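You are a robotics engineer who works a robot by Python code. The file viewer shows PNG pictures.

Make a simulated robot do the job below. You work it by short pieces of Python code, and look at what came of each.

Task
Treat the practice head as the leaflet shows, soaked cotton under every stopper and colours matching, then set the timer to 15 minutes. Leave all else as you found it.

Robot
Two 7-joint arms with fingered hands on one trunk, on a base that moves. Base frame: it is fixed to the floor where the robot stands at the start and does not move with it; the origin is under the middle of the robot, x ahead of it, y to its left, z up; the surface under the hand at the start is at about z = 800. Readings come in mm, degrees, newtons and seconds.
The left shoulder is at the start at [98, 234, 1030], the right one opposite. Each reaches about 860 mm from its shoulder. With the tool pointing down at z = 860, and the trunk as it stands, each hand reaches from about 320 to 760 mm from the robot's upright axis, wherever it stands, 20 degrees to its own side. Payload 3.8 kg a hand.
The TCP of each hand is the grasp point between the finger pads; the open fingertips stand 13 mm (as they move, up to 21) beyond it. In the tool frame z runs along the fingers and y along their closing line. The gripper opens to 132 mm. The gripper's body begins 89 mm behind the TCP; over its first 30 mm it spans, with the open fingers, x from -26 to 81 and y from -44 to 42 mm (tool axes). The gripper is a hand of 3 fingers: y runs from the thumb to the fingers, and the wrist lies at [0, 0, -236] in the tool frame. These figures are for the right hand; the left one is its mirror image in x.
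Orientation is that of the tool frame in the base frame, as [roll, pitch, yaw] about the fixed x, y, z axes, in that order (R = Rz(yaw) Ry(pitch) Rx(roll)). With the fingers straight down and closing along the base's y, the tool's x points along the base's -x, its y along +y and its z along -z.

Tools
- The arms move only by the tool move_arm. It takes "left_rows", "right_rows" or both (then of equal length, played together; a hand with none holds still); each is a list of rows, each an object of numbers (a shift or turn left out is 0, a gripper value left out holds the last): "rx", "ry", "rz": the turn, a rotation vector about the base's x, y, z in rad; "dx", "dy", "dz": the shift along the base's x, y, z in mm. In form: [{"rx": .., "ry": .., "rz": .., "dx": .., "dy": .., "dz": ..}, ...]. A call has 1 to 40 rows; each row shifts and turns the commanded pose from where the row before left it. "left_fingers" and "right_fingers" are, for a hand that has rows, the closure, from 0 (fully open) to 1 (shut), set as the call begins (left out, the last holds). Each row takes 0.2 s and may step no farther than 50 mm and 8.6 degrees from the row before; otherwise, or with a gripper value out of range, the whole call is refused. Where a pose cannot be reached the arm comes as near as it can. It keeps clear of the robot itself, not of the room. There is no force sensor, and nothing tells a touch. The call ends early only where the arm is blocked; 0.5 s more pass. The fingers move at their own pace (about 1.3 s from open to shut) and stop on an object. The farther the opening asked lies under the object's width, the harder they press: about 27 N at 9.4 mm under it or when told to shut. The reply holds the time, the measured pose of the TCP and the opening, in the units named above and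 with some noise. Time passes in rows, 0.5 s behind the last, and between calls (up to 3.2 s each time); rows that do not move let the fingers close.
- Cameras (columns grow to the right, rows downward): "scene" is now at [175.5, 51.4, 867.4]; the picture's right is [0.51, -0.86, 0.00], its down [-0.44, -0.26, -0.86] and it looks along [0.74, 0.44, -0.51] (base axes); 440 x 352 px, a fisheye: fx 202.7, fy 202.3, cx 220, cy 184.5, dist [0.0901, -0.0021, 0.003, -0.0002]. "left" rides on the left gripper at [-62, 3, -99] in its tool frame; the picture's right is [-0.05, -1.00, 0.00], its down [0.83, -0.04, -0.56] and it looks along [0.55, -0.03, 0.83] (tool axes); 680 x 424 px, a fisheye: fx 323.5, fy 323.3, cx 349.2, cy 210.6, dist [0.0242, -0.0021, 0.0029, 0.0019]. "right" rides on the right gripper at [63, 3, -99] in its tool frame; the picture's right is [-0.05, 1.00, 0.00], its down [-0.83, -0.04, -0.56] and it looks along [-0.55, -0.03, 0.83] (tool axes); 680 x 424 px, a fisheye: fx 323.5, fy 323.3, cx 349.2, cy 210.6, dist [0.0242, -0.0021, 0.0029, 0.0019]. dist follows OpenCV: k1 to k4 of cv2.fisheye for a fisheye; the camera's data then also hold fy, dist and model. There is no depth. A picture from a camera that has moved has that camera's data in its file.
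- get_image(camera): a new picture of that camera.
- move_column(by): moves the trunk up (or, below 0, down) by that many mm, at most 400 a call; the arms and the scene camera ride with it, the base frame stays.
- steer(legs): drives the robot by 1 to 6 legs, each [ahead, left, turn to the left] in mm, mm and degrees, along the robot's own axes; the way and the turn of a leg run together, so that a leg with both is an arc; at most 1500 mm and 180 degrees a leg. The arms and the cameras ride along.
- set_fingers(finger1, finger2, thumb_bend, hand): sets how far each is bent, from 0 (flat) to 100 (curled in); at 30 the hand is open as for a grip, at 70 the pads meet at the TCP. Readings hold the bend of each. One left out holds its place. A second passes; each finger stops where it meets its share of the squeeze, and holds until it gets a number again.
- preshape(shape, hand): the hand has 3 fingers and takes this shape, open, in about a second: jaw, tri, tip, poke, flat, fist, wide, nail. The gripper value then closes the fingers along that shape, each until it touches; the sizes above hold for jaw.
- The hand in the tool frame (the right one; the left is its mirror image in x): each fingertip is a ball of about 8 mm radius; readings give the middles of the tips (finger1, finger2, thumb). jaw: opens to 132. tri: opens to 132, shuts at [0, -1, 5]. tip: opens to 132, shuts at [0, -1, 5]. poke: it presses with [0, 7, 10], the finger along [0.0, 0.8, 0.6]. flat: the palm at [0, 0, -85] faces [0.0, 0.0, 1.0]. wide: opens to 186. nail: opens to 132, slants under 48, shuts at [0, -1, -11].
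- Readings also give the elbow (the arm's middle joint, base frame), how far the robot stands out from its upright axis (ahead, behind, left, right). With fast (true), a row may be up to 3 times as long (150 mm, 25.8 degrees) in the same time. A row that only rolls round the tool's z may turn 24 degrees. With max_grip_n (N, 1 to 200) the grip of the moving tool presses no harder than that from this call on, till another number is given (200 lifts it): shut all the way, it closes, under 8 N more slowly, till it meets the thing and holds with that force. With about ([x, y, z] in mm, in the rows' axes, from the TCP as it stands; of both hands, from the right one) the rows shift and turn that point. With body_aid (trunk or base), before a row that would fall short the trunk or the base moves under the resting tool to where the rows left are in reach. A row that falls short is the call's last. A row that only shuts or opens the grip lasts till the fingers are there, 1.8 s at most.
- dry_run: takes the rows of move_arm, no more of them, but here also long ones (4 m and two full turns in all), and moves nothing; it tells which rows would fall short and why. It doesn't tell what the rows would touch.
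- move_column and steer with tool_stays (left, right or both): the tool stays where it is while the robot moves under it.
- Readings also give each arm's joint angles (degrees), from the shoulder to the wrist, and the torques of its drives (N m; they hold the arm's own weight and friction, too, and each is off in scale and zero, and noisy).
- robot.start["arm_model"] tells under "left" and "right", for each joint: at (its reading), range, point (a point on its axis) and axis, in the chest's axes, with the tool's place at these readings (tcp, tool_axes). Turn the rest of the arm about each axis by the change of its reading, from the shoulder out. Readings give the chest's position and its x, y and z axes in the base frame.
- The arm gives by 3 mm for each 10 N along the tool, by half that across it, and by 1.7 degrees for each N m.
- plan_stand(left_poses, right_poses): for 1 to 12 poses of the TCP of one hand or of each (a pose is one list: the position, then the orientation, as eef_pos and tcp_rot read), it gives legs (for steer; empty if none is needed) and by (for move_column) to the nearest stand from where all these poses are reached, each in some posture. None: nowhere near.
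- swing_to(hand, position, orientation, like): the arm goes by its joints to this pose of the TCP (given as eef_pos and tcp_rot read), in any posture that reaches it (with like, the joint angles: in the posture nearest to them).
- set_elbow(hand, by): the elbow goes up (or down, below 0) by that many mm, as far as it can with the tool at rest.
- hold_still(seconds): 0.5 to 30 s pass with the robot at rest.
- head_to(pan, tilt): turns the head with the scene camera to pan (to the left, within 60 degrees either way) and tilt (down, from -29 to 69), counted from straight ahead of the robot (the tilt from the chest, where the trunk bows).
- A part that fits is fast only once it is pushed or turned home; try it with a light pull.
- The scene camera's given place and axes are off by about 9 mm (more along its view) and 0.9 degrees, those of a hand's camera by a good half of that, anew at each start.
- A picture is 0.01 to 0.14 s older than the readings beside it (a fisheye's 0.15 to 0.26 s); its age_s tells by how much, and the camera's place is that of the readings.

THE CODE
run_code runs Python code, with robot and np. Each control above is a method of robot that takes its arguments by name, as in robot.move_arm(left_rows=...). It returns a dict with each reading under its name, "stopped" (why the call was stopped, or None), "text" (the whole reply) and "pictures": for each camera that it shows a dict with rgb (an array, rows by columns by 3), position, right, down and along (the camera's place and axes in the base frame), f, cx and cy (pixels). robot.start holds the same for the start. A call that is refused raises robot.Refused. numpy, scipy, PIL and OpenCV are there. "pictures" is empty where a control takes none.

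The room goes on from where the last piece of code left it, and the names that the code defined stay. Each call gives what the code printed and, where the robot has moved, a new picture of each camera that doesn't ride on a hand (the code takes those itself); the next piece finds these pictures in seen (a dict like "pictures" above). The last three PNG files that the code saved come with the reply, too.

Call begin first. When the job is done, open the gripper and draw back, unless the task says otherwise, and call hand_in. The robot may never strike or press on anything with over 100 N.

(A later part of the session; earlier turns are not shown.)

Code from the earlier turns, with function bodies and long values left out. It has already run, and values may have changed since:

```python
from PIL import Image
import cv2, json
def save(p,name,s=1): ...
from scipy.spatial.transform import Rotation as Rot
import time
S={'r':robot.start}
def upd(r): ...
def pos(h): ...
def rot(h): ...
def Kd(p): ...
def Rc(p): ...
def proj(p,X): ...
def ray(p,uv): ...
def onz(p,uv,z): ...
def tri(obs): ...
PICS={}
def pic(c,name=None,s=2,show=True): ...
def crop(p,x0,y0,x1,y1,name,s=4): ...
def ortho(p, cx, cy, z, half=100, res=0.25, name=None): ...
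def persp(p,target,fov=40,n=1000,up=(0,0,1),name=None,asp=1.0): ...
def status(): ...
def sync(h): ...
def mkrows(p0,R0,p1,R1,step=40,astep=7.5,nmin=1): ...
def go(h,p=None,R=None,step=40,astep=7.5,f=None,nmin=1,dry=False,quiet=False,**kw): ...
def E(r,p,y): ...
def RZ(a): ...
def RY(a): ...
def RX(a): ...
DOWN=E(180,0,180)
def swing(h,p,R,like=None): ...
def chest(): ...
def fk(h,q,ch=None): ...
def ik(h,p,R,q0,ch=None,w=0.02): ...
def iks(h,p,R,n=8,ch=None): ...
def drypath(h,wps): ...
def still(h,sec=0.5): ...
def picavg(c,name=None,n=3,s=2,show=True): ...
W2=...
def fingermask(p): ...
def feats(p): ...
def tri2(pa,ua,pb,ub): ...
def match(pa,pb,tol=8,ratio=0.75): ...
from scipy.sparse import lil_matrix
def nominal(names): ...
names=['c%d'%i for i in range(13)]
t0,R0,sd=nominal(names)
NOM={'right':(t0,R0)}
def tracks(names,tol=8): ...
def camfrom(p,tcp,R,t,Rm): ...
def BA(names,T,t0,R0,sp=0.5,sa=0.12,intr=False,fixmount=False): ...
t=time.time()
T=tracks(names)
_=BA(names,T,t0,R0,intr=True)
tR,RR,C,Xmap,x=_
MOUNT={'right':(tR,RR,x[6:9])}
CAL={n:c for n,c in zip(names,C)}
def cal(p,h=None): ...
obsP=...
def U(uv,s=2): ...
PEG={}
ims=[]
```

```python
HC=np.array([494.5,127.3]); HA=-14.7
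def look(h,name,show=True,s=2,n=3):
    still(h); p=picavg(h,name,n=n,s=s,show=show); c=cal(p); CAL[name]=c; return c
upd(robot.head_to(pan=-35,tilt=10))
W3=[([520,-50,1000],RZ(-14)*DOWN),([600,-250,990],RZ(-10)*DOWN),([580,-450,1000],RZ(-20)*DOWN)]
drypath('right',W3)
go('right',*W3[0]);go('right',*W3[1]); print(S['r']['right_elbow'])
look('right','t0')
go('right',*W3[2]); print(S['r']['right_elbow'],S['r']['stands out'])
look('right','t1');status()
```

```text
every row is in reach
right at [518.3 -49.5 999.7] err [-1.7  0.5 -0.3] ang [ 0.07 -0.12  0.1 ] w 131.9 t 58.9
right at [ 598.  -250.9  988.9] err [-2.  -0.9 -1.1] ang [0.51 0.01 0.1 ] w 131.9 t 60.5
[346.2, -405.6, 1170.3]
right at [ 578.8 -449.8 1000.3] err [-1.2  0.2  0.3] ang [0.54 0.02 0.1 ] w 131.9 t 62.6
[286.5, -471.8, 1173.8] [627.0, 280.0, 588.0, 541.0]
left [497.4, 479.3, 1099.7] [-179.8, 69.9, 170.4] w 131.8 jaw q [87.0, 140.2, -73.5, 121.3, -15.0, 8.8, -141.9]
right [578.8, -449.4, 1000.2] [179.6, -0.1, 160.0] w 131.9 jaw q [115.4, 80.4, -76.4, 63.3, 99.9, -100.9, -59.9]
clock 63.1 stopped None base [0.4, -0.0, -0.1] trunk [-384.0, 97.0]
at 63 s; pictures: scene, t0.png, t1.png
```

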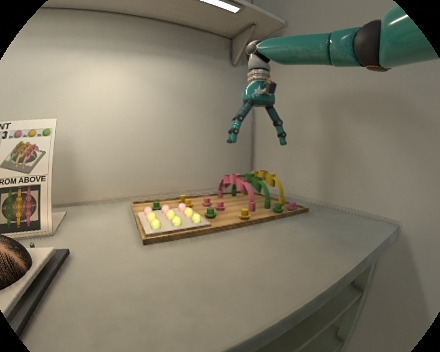

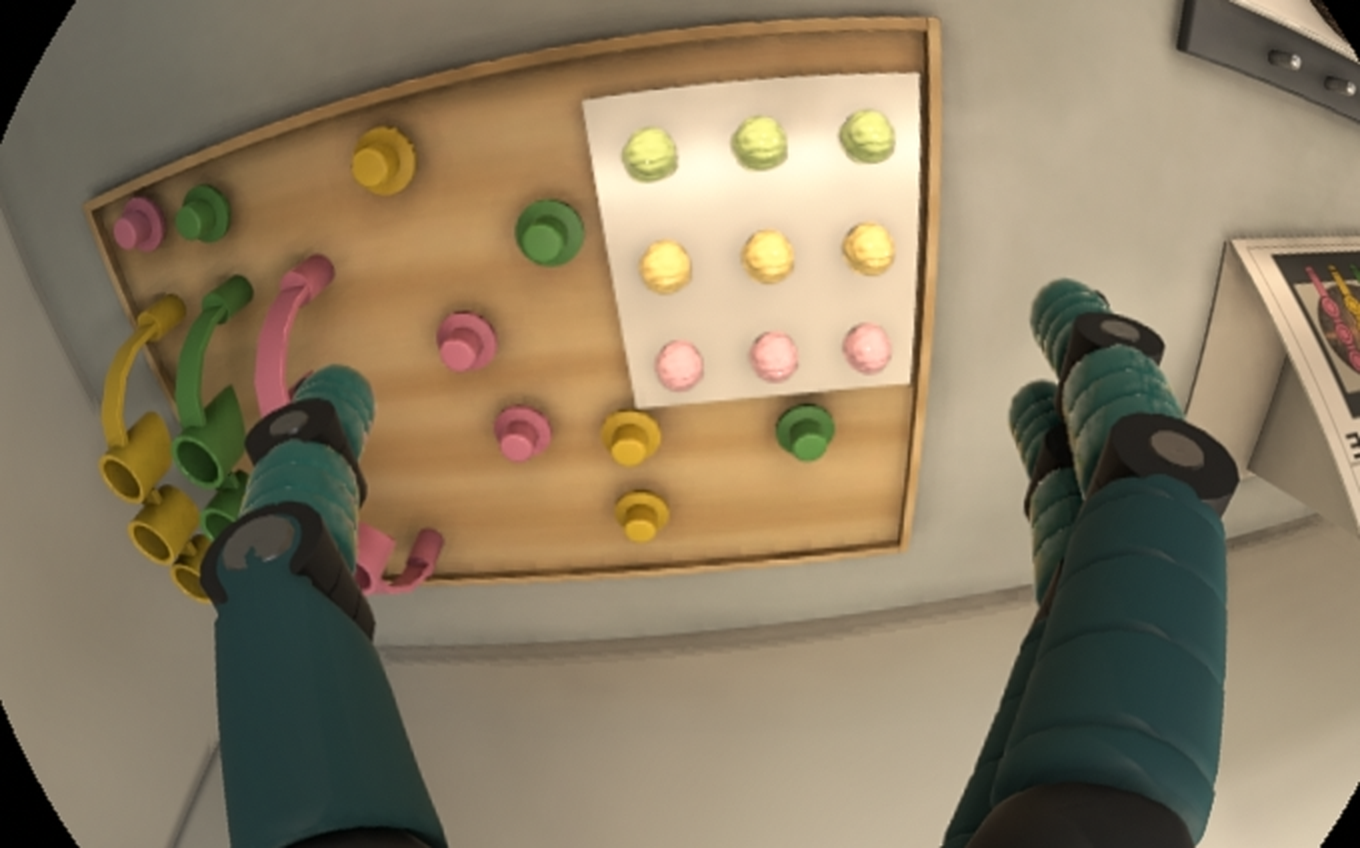

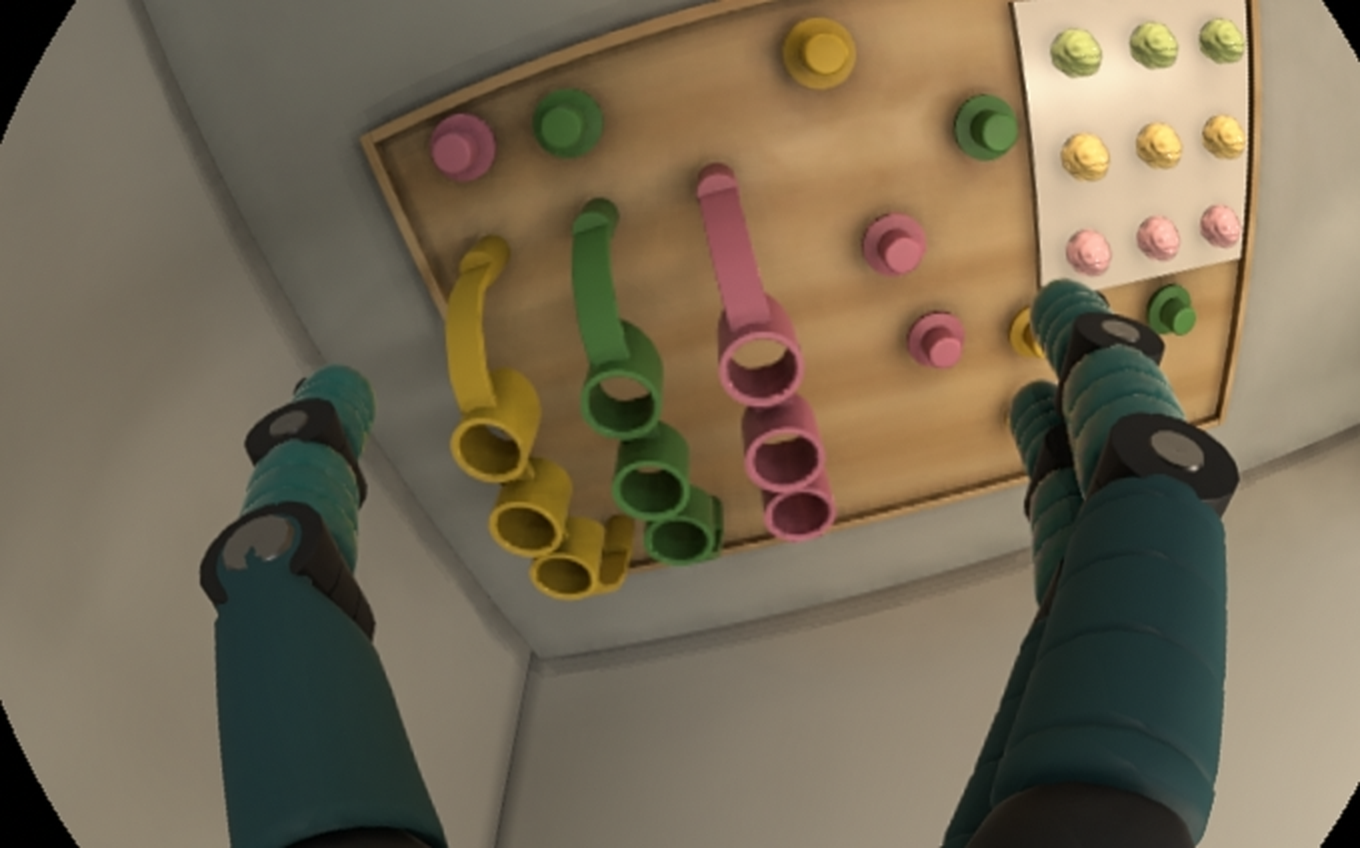

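```python
go('right',[560,-380,1020],RZ(-20)*DOWN)
r=upd(robot.steer(legs=[[20,-150,0]],tool_stays='right')); status(); print(r['stands out'],r['right_elbow'])
sync('left');sync('right')
W4=[([630,-400,960],RZ(-95)*RY(-10)*DOWN),([620,-380,900],RZ(-95)*RY(-35)*DOWN)]
drypath('right',W4)
p=pic('scene','s4',3)
```

```text
right at [ 561.6 -380.2 1019.6] err [ 1.6 -0.2 -0.4] ang [ 0.28 -0.1  -0.  ] w 131.9 t 63.9
left [518.3, 330.5, 1099.8] [-179.8, 69.9, 170.4] w 131.8 jaw q [87.0, 140.8, -72.6, 121.1, -14.8, 9.4, -141.5]
right [561.7, -379.5, 1020.1] [179.8, -0.2, 160.1] w 131.9 jaw q [123.8, 70.7, -75.3, 88.9, 106.9, -100.5, -22.3]
clock 67.5 stopped None base [21.3, -147.0, 0.2] trunk [-384.0, 97.0]
[593.0, 280.0, 587.0, 497.0] [342.8, -575.1, 1191.5]
every row is in reach
at 68 s; pictures: scene, s4.png
```

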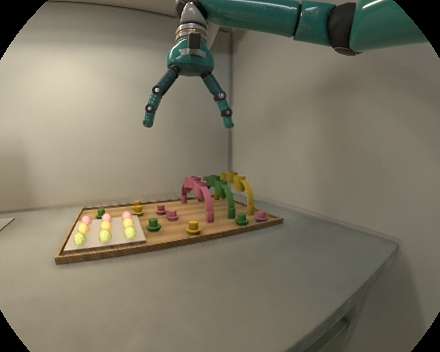

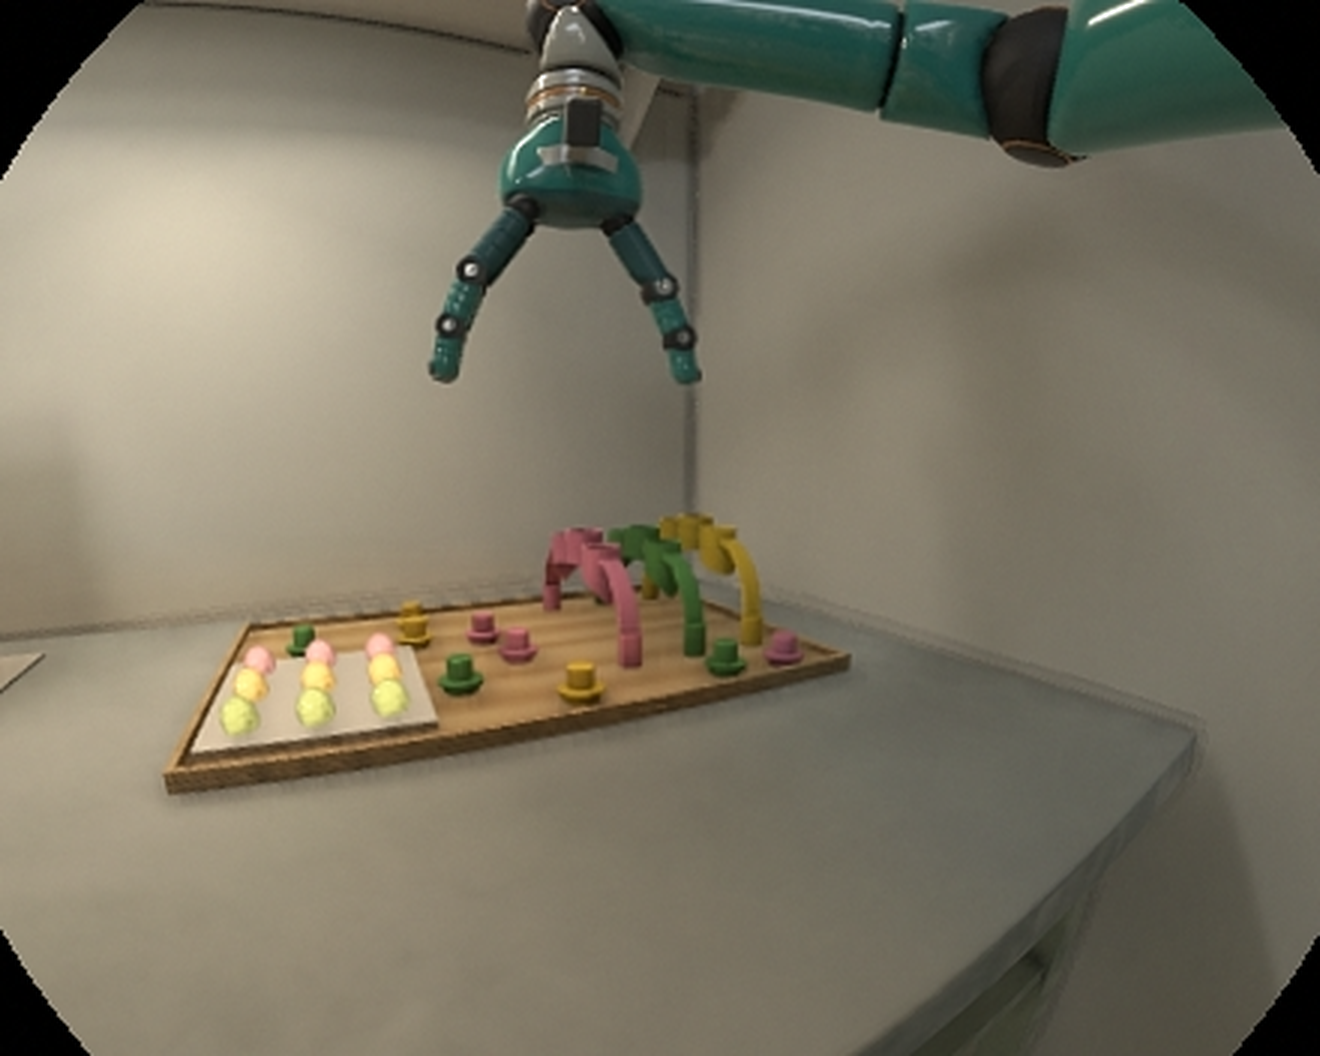

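```python
go('right',*W4[0]); print(S['r']['right_elbow']); look('right','t2')
go('right',*W4[1]); print(S['r']['right_elbow']); look('right','t3')
go('right',*W4[0])
W5=[([640,-480,980],RZ(-95)*RY(10)*DOWN)]
drypath('right',W5)
```

```text
right at [ 629.9 -402.   959.4] err [-0.1 -2.  -0.6] ang [-0.13 -0.29 -0.35] w 131.9 t 70.1
[384.5, -523.1, 1172.1]
right at [ 620.4 -381.5  900. ] err [ 0.4 -1.5  0. ] ang [-0.04 -0.49 -0.06] w 131.9 t 71.8
[419.3, -448.1, 1148.6]
right at [ 630.6 -400.8  960. ] err [ 0.6 -0.8  0. ] ang [ 0.19 -0.12 -0.18] w 131.9 t 73.6
every row is in reach
at 74 s; pictures: scene, t2.png, t3.png
```

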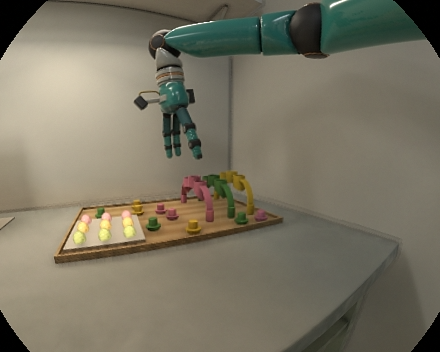

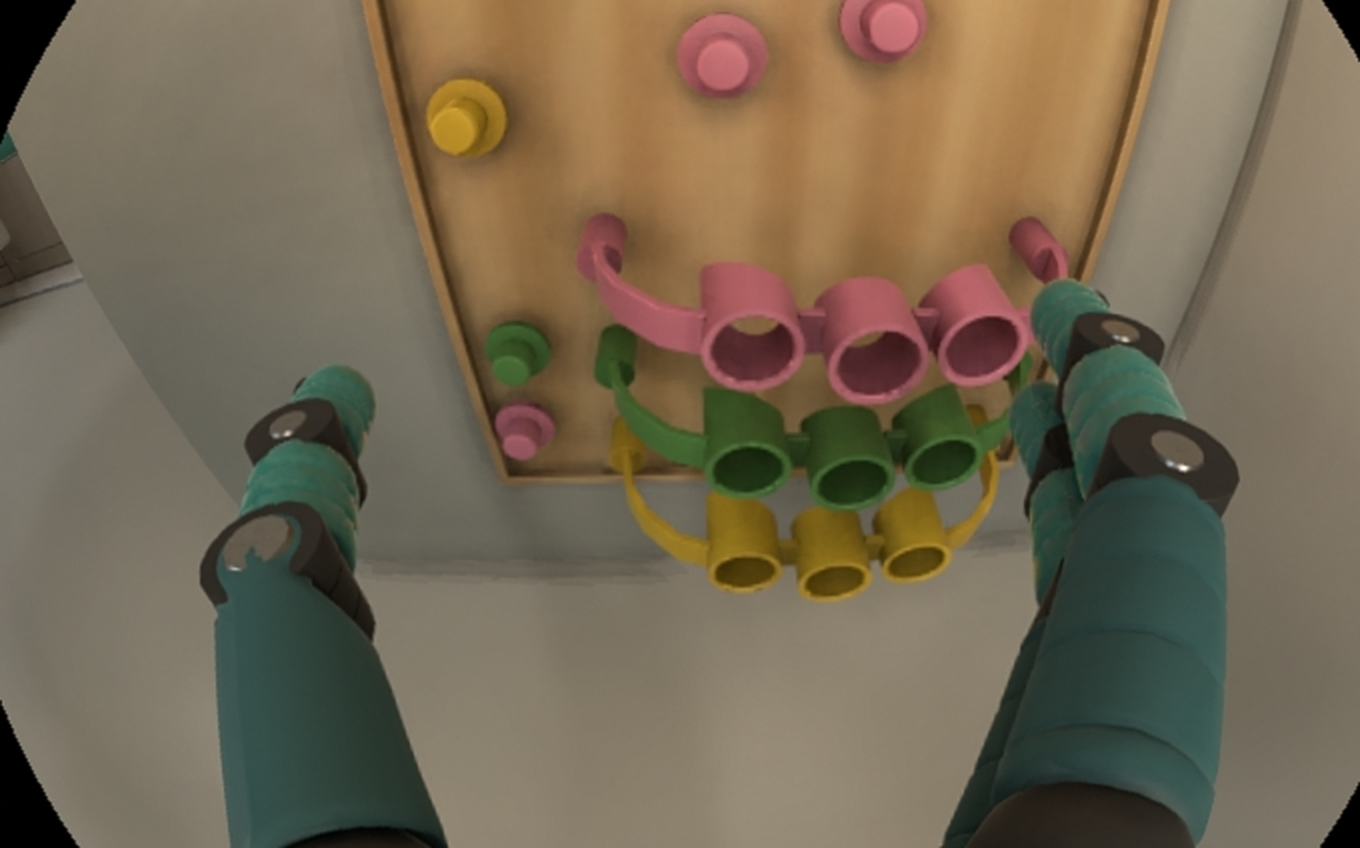

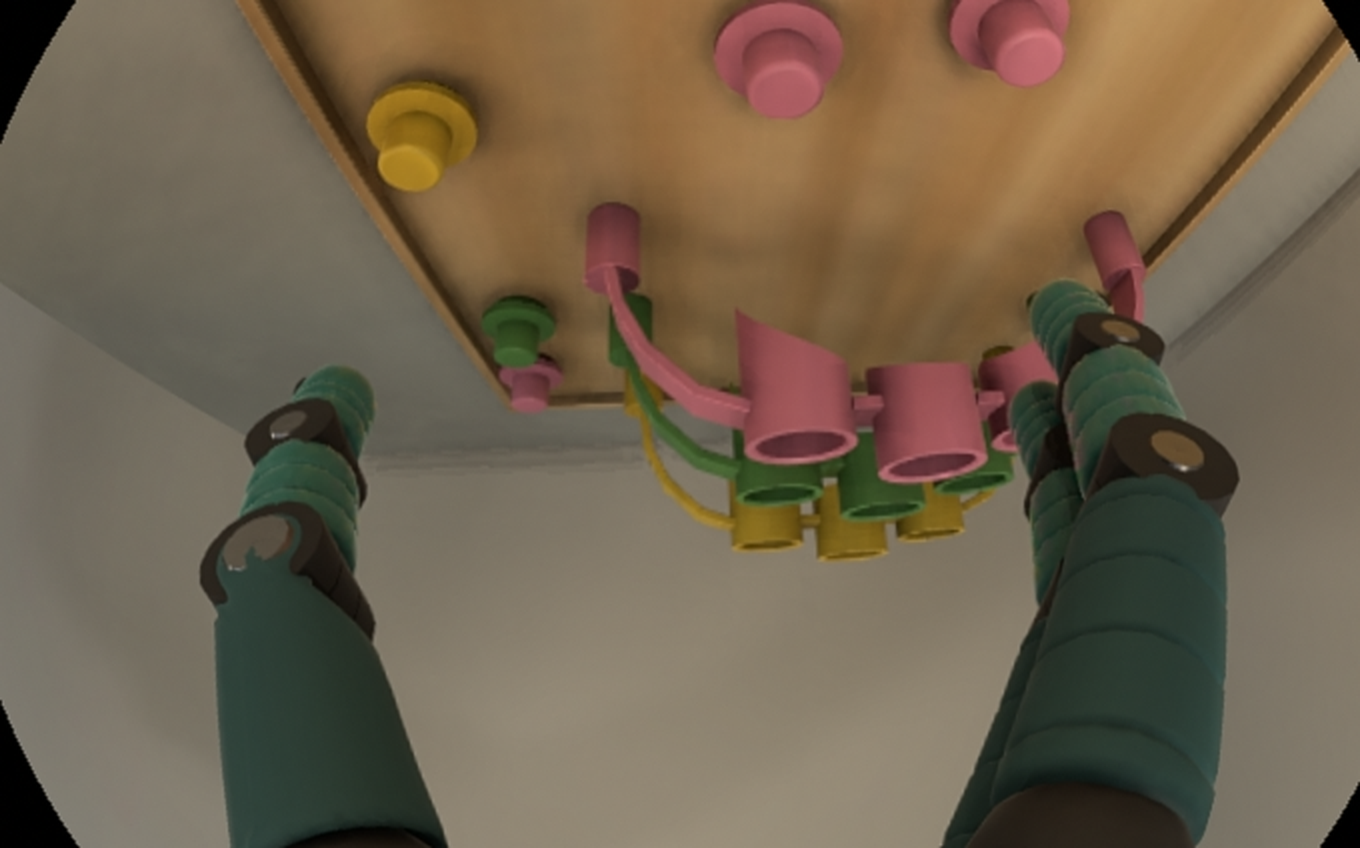

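```python
go('right',*W5[0]); print(S['r']['right_elbow']); look('right','t4')
W6=[([560,-440,980],RZ(-20)*DOWN),([520,-470,900],RZ(-12)*RY(-40)*DOWN)]
drypath('right',W6)
o=iks('right',*W6[1])
```

```text
right at [ 641.3 -479.9  981. ] err [1.3 0.1 1. ] ang [-0.11 -0.09  0.08] w 131.9 t 74.6
[348.3, -584.6, 1164.5]
every row is in reach
[  45.   74.   -8.  137. -133.   95.  156.] 7 [ 215.04 -675.69  987.91]
[  45.   74.   -8.  137. -133.   95.  156.] 7 [ 215.04 -675.7   987.92]
[  45.   74.   -8.  137. -133.   95.  156.] 7 [ 215.03 -675.7   987.94]
[ 50.  85. -18. 137.  51. -86. -16.] 7 [ 211.65 -688.88 1046.91]
[  -7.  134.   19.  133. -126.   47. -166.] 6 [ 214.14 -616.37 1262.67]
[  70.  -15.   45.  138.  -30. -115. -127.] 0 [ 293.12 -262.34  852.28]
at 75 s; pictures: scene, t4.png
```

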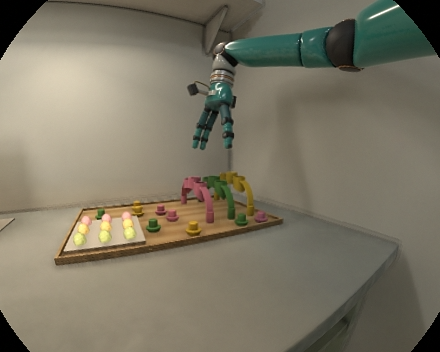

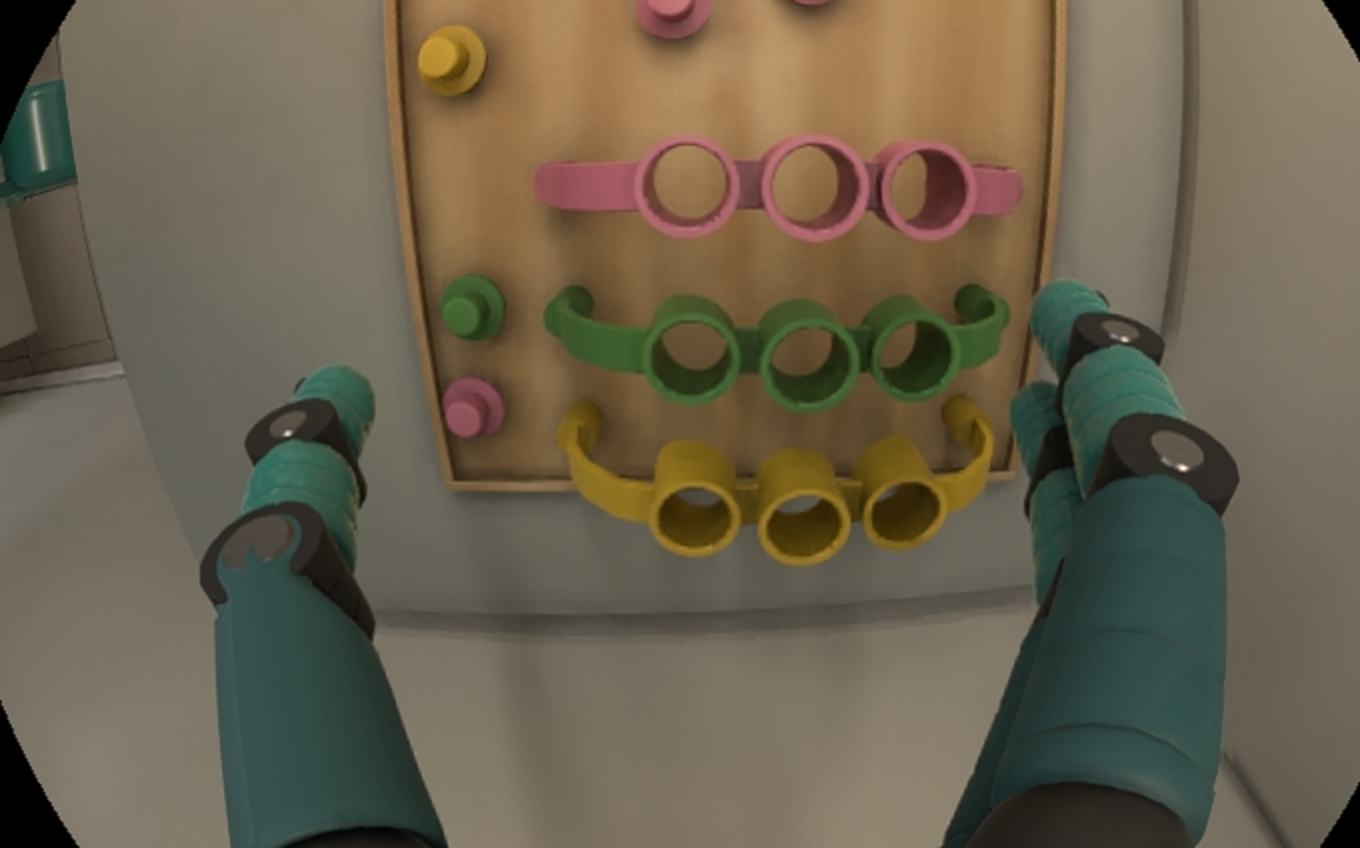

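```python
ob={'P0':{'t4':(687,186),'t2':(752,352),'t3':(801,445),'t1':(761,368)},
'P1':{'t4':(815,188),'t2':(877,366),'t3':(932,465),'t1':(785,459)},
'P2':{'t4':(929,191),'t2':(982,349),'t1':(799,513)},
'G0':{'t4':(692,358),'t2':(748,469),'t3':(779,494),'t1':(621,403)},
'G1':{'t4':(808,365),'t2':(852,482),'t3':(882,511),'t1':(650,489)},
'G2':{'t4':(915,356),'t2':(942,462),'t1':(678,540)},
'Y0':{'t4':(694,520),'t2':(744,572),'t3':(767,544),'t1':(491,449)},
'Y1':{'t4':(803,528),'t2':(833,581),'t3':(853,554),'t1':(527,527)},
'Y2':{'t4':(904,515),'t2':(917,562),'t1':(564,576)}}
TUB={}
for k,o in ob.items():
    X,e=tri([(CAL[n],U(uv)) for n,uv in o.items()]); TUB[k]=X; print(k,X,np.abs(e).max())
for c in 'PGY':
    d=TUB[c+'2']-TUB[c+'0']; print(c,np.linalg.norm(d),np.degrees(np.arctan2(d[1],d[0])))
print('tray corner',tri([(CAL['t4'],U((447,491))),(CAL['t2'],U((504,485))),(CAL['t1'],U((361,139)))]))
def vplane(p,C,ang,zc,hw=120,hh=60,res=0.2,off=0):
    a=np.radians(ang); u=np.array([np.cos(a),np.sin(a),0]); v=np.array([-np.sin(a),np.cos(a),0])
    ii,jj=np.mgrid[0:int(2*hh/res),0:int(2*hw/res)]
    X=np.array([C[0],C[1],zc])+off*v+((jj+.5)*res-hw)[...,None]*u+(hh-(ii+.5)*res)[...,None]*np.array([0,0,1.])
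    uv=proj(p,X.reshape(-1,3)).reshape(*ii.shape,2).astype(np.float32)
    return cv2.remap(p['rgb'],uv[...,0],uv[...,1],cv2.INTER_CUBIC)
Image.fromarray(np.concatenate([vplane(CAL[n],TUB['P1'],-5.5,850) for n in ['t3','t2']],0)).save('a.png')
ortho(CAL['t4'],TUB['G1'][0],TUB['G1'][1],TUB['G1'][2],half=100,res=0.2,name='b.png');
```

```text
P0 [ 642.74 -448.93  888.8 ] 1.2
P1 [ 680.51 -453.33  896.92] 1.1
P2 [ 718.36 -458.09  888.65] 0.8
G0 [ 636.24 -504.32  888.37] 1.1
G1 [ 673.58 -508.72  896.89] 0.7
G2 [ 711.48 -513.4   888.47] 0.5
Y0 [ 629.47 -560.19  897.37] 1.0
Y1 [ 667.13 -564.49  904.17] 1.0
Y2 [ 705.59 -569.99  896.99] 0.9
P 76.1677864077134 -6.909629680949445
G 75.7876444094157 -6.887889609801963
Y 76.75323621235316 -7.332524344166604
tray corner (array([ 495.43, -581.76,  814.33]), [array([ 0.2, -0.4]), array([-0.7, -0.3]), array([-0.6,  1. ])])
at 75 s; pictures: a.png, b.png
```

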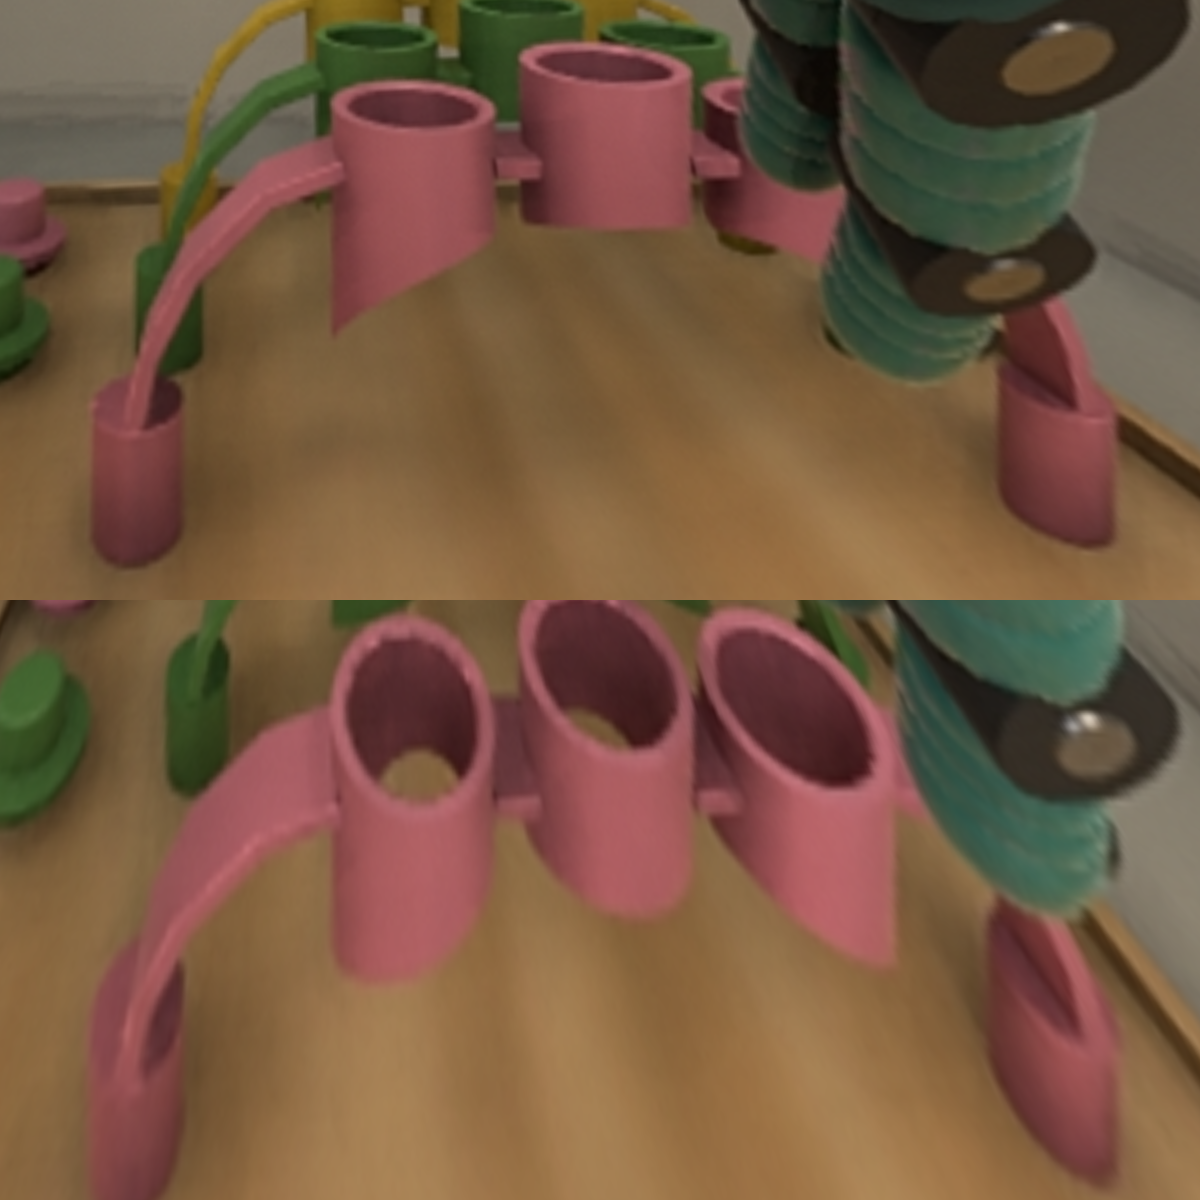

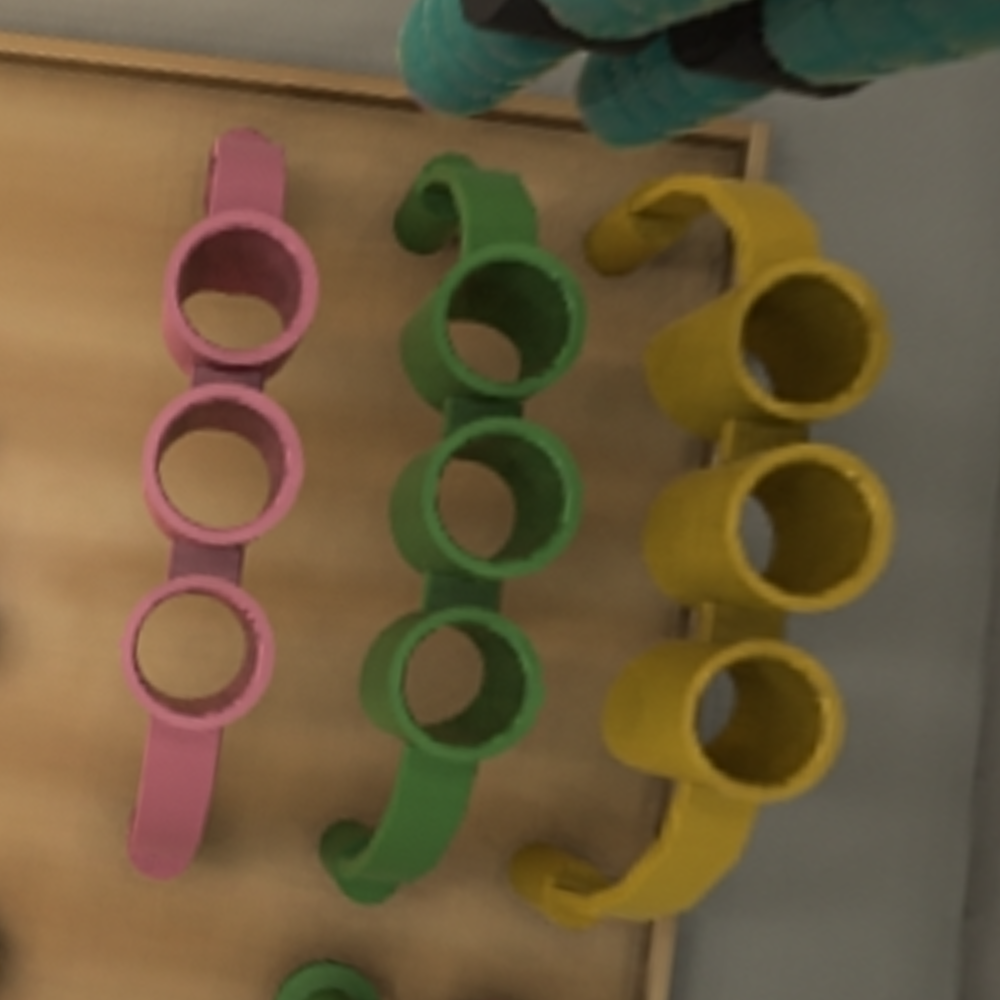

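```python
def unroll(p,C,r,z0=830,z1=905,res=0.25,a0=-7):
    # unroll cylinder surface: angle 0 = along arch (far), 90 = left(+y)
    ang=np.radians(np.arange(0,360,0.75)+a0); z=np.arange(z1,z0,-res)
    X=np.stack(np.broadcast_arrays(C[0]+r*np.cos(ang)[None,:],C[1]+r*np.sin(ang)[None,:],z[:,None]),-1)
    uv=proj(p,X.reshape(-1,3)).reshape(X.shape[0],X.shape[1],2).astype(np.float32)
    im=cv2.remap(p['rgb'],uv[...,0],uv[...,1],cv2.INTER_CUBIC)
    im=np.clip(im.astype(float)*1.5,0,255).astype(np.uint8)
    for zz in range(840,900,10): im[int((z1-zz)/res),::6]=255
    for aa in (90,180,270): im[::6,int(aa/0.75)]=255
    return im
rows=[]
for k,views in [('P1',[('t2',16),('t2',13),('t1',13)]),('G1',[('t4',16),('t4',13),('t1',13)]),('Y1',[('t4',16),('t4',13),('t1',13)]),('G0',[('t4',16),('t4',13),('t1',13)])]:
    rows.append(np.concatenate([unroll(CAL[n],TUB[k],r) for n,r in views],1))
Image.fromarray(np.concatenate(rows,0)).save('a.png')
print([CAL[n]['position'] for n in ['t1','t2','t3','t4']])
```

```text
[array([ 522.9 , -424.83, 1099.98]), array([ 641.66, -324.22, 1046.45]), array([ 634.79, -274.  ,  946.17]), array([ 649.53, -436.42, 1090.38])]
at 75 s; pictures: a.png
```

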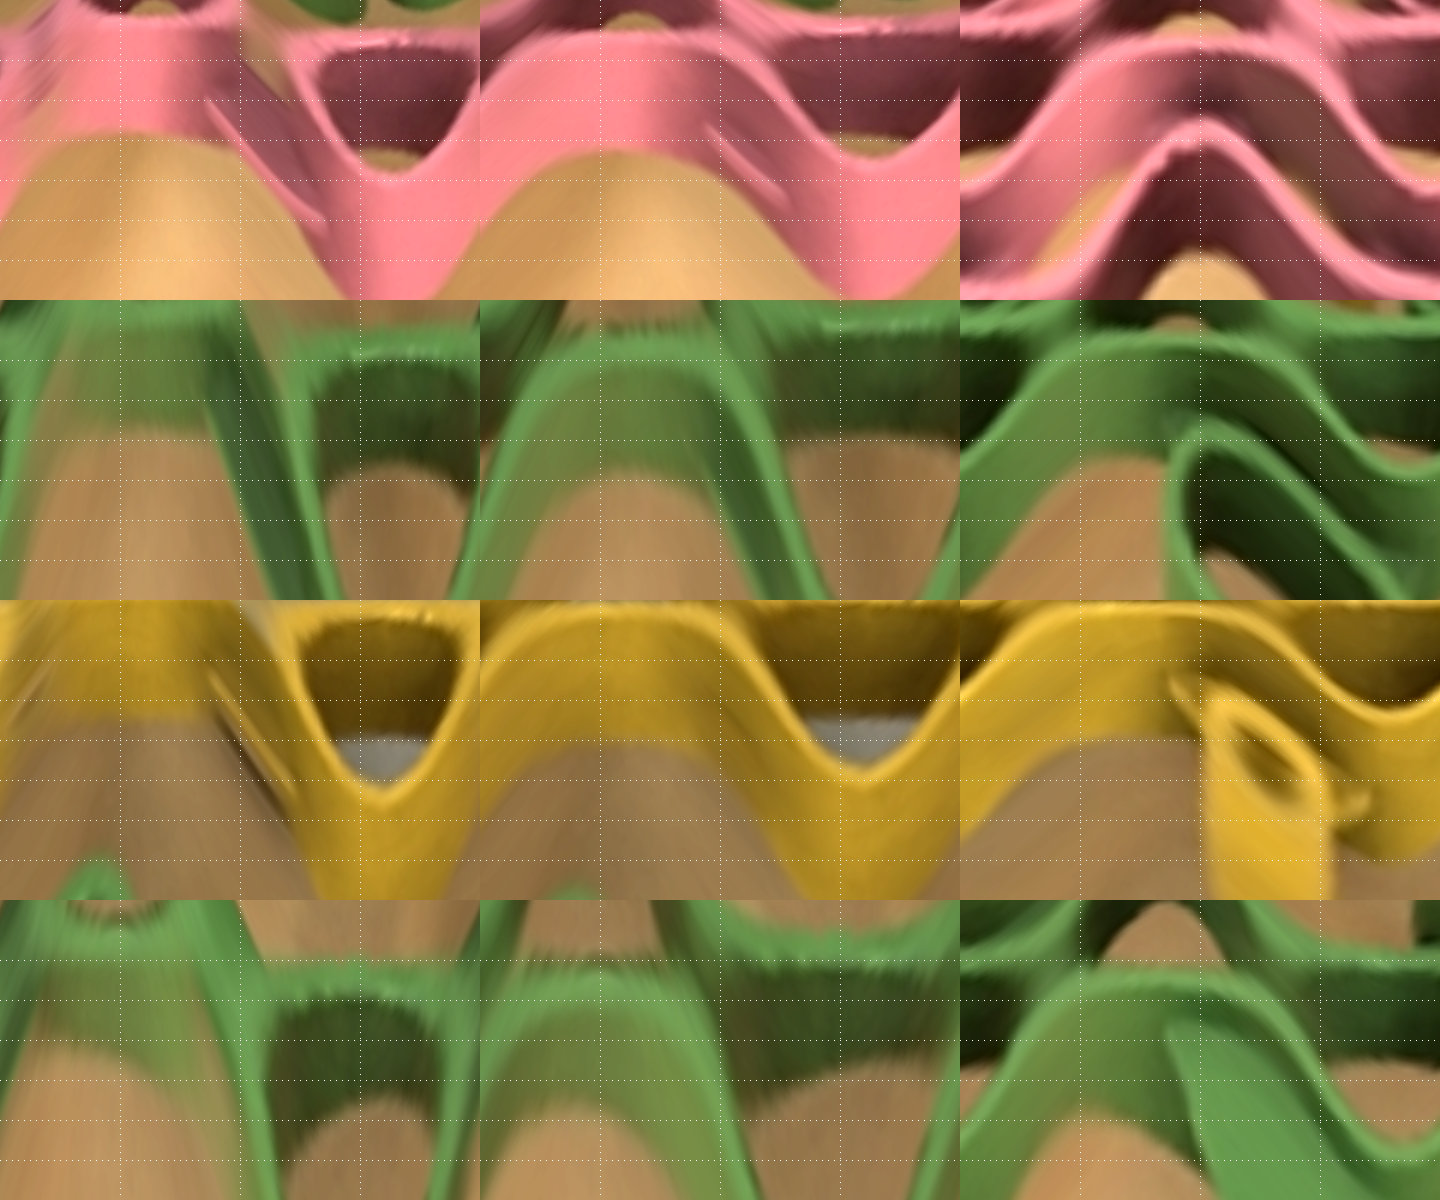

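```python
go('right',[560,-330,1000],RZ(-20)*DOWN); print(S['r']['right_elbow'])
def toolplane(c,x,hy=60,z0=-80,z1=25,res=0.25):
    ii,jj=np.mgrid[0:int((z1-z0)/res),0:int(2*hy/res)]
    X=np.stack([np.full(ii.shape,float(x)),(jj+.5)*res-hy,z0+(ii+.5)*res],-1).reshape(-1,3)
    uv=proj(c,c['tcp']+c['R'].apply(X)).reshape(*ii.shape,2).astype(np.float32)
    im=cv2.remap(c['rgb'],uv[...,0],uv[...,1],cv2.INTER_CUBIC)
    for y in range(-50,51,10): im[::6,int((y+hy)/res)]=255
    for z in range(z0,z1,10): im[int((z-z0)/res),::6]=255
    return im
def fing(h,f,n=1,**kw):
    r=upd(robot.move_arm(**{h+'_rows':[{'dz':0}]*n,h+'_fingers':float(f)},**kw))
    print('w',r[h+'_gripper_width'],'tips',r[h+'_fingertips'],'bend',r[h+'_bend'],r['stopped'] or ''); return r
ims=[]
for sh in ['jaw','tri','tip','nail']:
    upd(robot.preshape(shape=sh,hand='right')); print(sh)
    row=[]
    for w in (40,32,18):
        fing('right',1-w/132); c=look('right','f',show=False,n=1); row.append(toolplane(c,6,z0=-60))
    ims.append(np.concatenate(row,1))
Image.fromarray(np.concatenate(ims,0)).save('a.png')
```

```text
right at [ 560.2 -330.8  999.9] err [ 0.2 -0.8 -0.1] ang [-0.07 -0.19 -0.  ] w 131.9 t 77.6
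[367.1, -552.1, 1181.3]
jaw
w 37.2 tips [[12.2, 24.3, 3.0], [-12.2, 24.3, 3.9], [-0.2, -26.4, 2.7]] bend [61.0, 61.0, 58.0] 
w 30.4 tips [[12.0, 22.2, 5.1], [-12.6, 22.2, 5.3], [-0.8, -21.5, 3.6]] bend [62.0, 62.0, 61.0] 
w 17.9 tips [[11.4, 15.6, 5.1], [-12.4, 16.6, 4.7], [0.2, -17.5, 4.4]] bend [65.0, 65.0, 65.0] 
tri
w 37.2 tips [[12.4, 24.8, 4.8], [-11.9, 24.5, 5.0], [-0.2, -27.7, 4.8]] bend [60.0, 60.0, 58.0] 
w 32.5 tips [[12.4, 23.8, 5.0], [-11.6, 23.8, 4.7], [-0.2, -25.4, 4.3]] bend [60.0, 60.0, 60.0] 
w 17.9 tips [[12.3, 17.0, 5.1], [-12.4, 17.4, 4.5], [0.0, -17.3, 4.6]] bend [64.0, 64.0, 65.0] 
tip
w 41.0 tips [[11.6, 28.8, 5.2], [-11.6, 27.9, 4.7], [-0.2, -29.0, 4.2]] bend [58.0, 58.0, 57.0] 
w 30.8 tips [[12.6, 23.8, 4.7], [-12.2, 22.9, 4.3], [0.2, -24.0, 4.3]] bend [61.0, 61.0, 61.0] 
w 17.1 tips [[12.1, 16.6, 5.0], [-11.8, 16.3, 5.1], [0.0, -15.0, 2.5]] bend [65.0, 65.0, 65.0] 
nail
w 38.6 tips [[12.0, 25.6, -10.7], [-12.7, 26.3, -10.7], [-0.1, -28.1, -11.3]] bend [63.0, 63.0, 45.0] 
w 31.7 tips [[11.6, 23.6, -10.9], [-11.6, 22.7, -11.2], [-0.6, -25.2, -11.3]] bend [66.0, 66.0, 49.0] 
w 17.7 tips [[11.9, 15.8, -9.6], [-11.7, 16.0, -10.0], [1.1, -18.3, -11.3]] bend [70.0, 70.0, 54.0]
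at 105 s; pictures: scene, a.png
```

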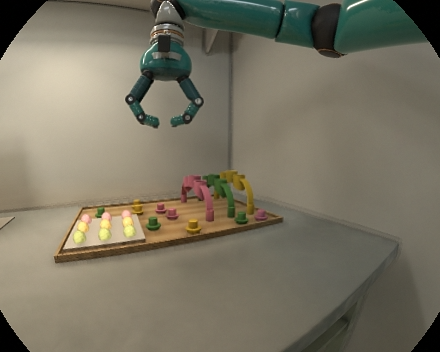

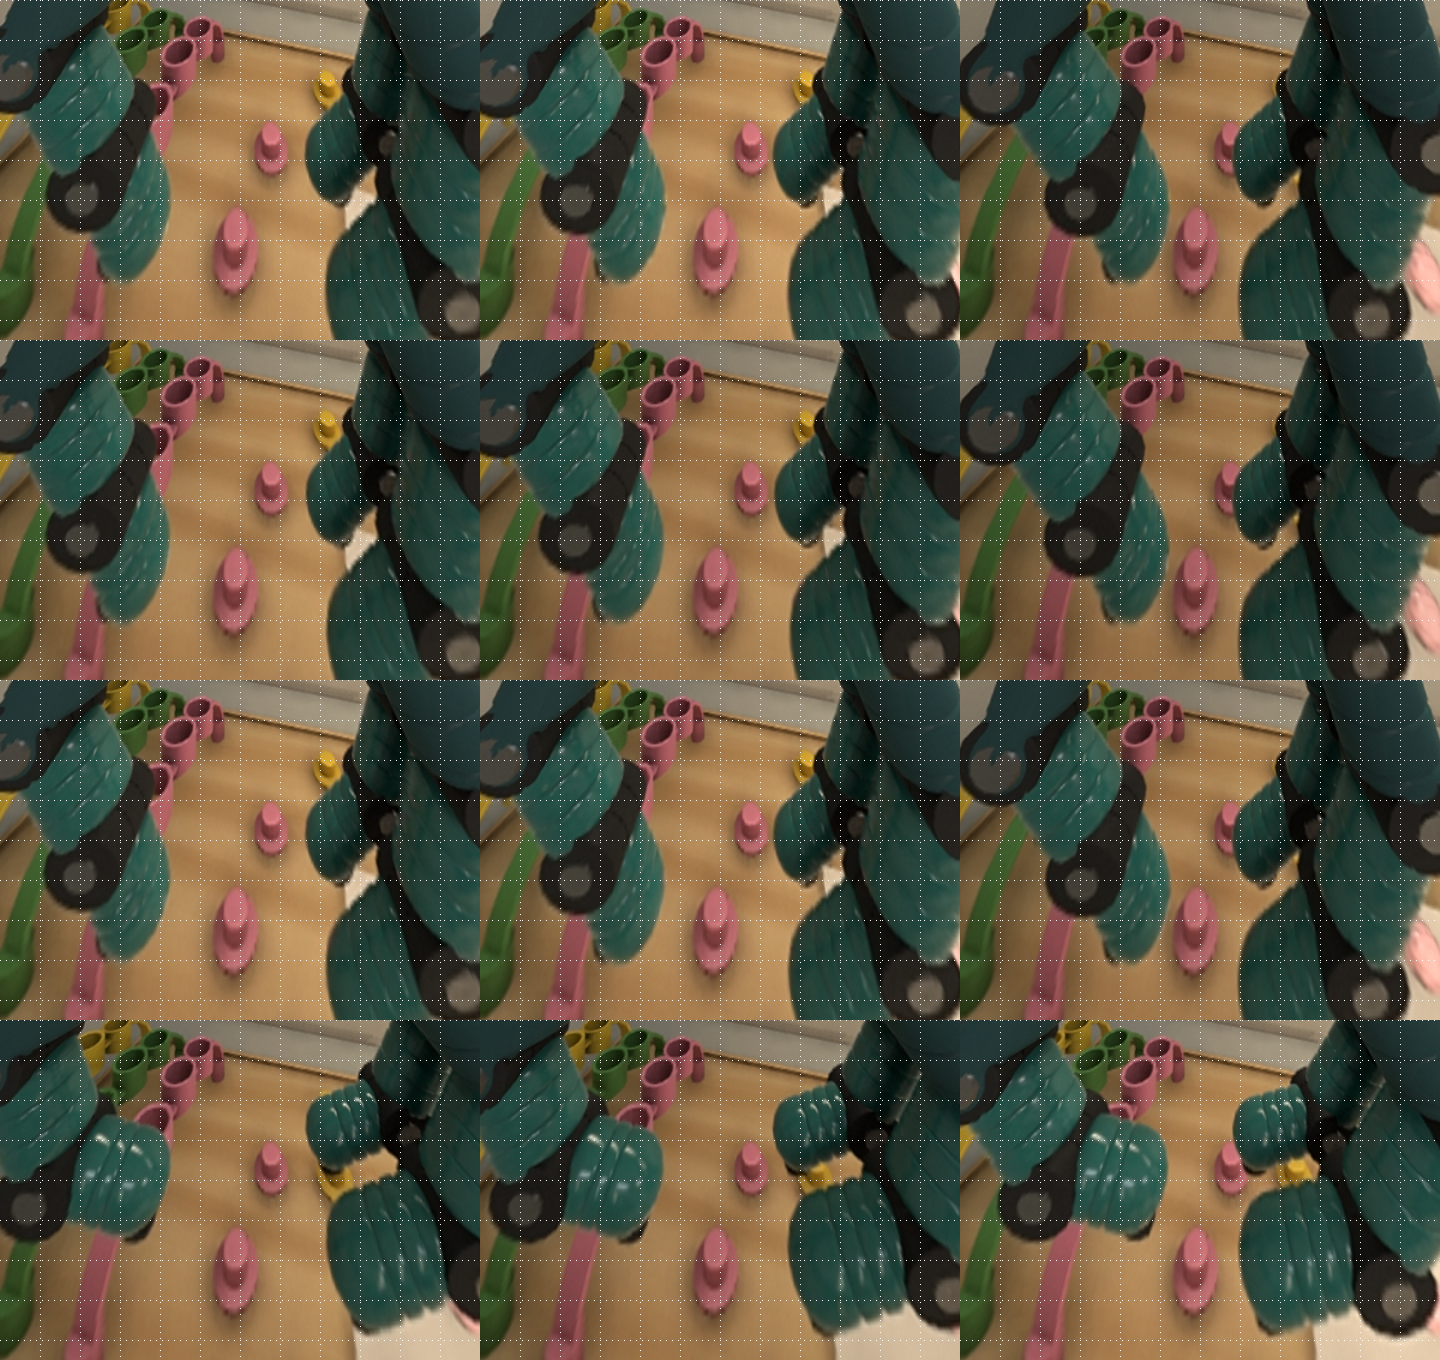

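```python
upd(robot.preshape(shape='jaw',hand='right')); status()
WL=[([560,330,1050],RZ(-30)*RY(-50)*DOWN),([540,200,1000],RZ(-60)*RY(-45)*DOWN),([490,190,960],RZ(-90)*RY(-50)*DOWN),([520,100,1000],RZ(-90)*RY(-20)*DOWN),([540,130,980],RZ(-30)*RY(-25)*DOWN),([520,130,980],RZ(20)*RY(-25)*DOWN)]
for i in range(len(WL)): drypath('left',WL[:i+1])
```

```text
left [518.5, 330.7, 1099.6] [-179.8, 69.9, 170.4] w 131.8 jaw q [87.0, 141.2, -72.1, 121.1, -14.7, 9.7, -141.3]
right [560.3, -333.2, 998.8] [179.9, 0.1, 159.8] w 131.1 jaw q [122.8, 65.1, -74.1, 90.6, 105.3, -99.0, -15.3]
clock 106.0 stopped None base [21.4, -147.1, 0.2] trunk [-384.0, 97.0]
every row is in reach
every row is in reach
every row is in reach
every row is in reach
every row is in reach
every row is in reach
at 106 s; pictures: scene
```

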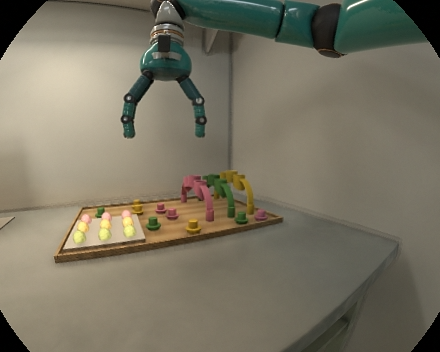

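```python
upd(robot.head_to(pan=20,tilt=5))
for i,(P,R) in enumerate(WL):
    go('left',P,R); still('left'); still('left'); print(S['r']['left_elbow'],S['r']['left_joint angles'],pos('right'))
    p=picavg('left','d%d'%i,show=i in(1,2,5))
```

```text
left at [ 559.4  328.7 1049.7] err [-0.6 -1.3 -0.3] ang [-0.   0.  -0.1] w 131.8 t 108.9
[107.2, 379.6, 1216.9] [72.4, 122.9, -53.4, 94.5, -29.1, 45.2, -138.4] [ 560.3 -333.2  998.8]
left at [ 540.8  200.2 1000.4] err [0.8 0.2 0.4] ang [-0.   0.   0.1] w 131.8 t 111.2
[162.3, 391.1, 1168.9] [73.9, 109.9, -47.3, 99.3, -36.6, 58.0, -146.8] [ 560.3 -333.2  998.8]
left at [489.3 189.5 958.2] err [-0.7 -0.5 -1.8] ang [ 0.1  -0.13  0.05] w 131.8 t 113.7
[193.1, 400.9, 1104.6] [52.6, 96.0, -24.3, 88.4, -35.2, 82.1, -172.2] [ 560.  -331.3  999. ]
left at [521.  100.  999.5] err [ 1.   0.  -0.5] ang [ 0.2   0.28 -0.2 ] w 131.8 t 116.2
[301.5, 344.5, 1104.4] [90.4, 79.2, -36.7, 98.6, -69.4, 98.4, -133.6] [ 560.  -331.3  998.9]
left at [540.7 130.8 979.2] err [ 0.7  0.8 -0.8] ang [-0.34 -0.04 -0.03] w 131.8 t 119.3
[235.4, 378.6, 1126.7] [81.6, 91.8, -36.2, 115.7, -84.5, 77.7, -71.8] [ 560.  -331.3  998.9]
left at [520.4 131.3 981.5] err [0.4 1.3 1.5] ang [-0.17 -0.06 -0.08] w 131.8 t 122.2
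[286.1, 351.1, 1124.3] [91.7, 82.5, -43.2, 124.9, -100.9, 99.7, -8.1] [ 560.  -331.3  998.9]
at 123 s; pictures: scene, d1.png, d2.png, d5.png
```

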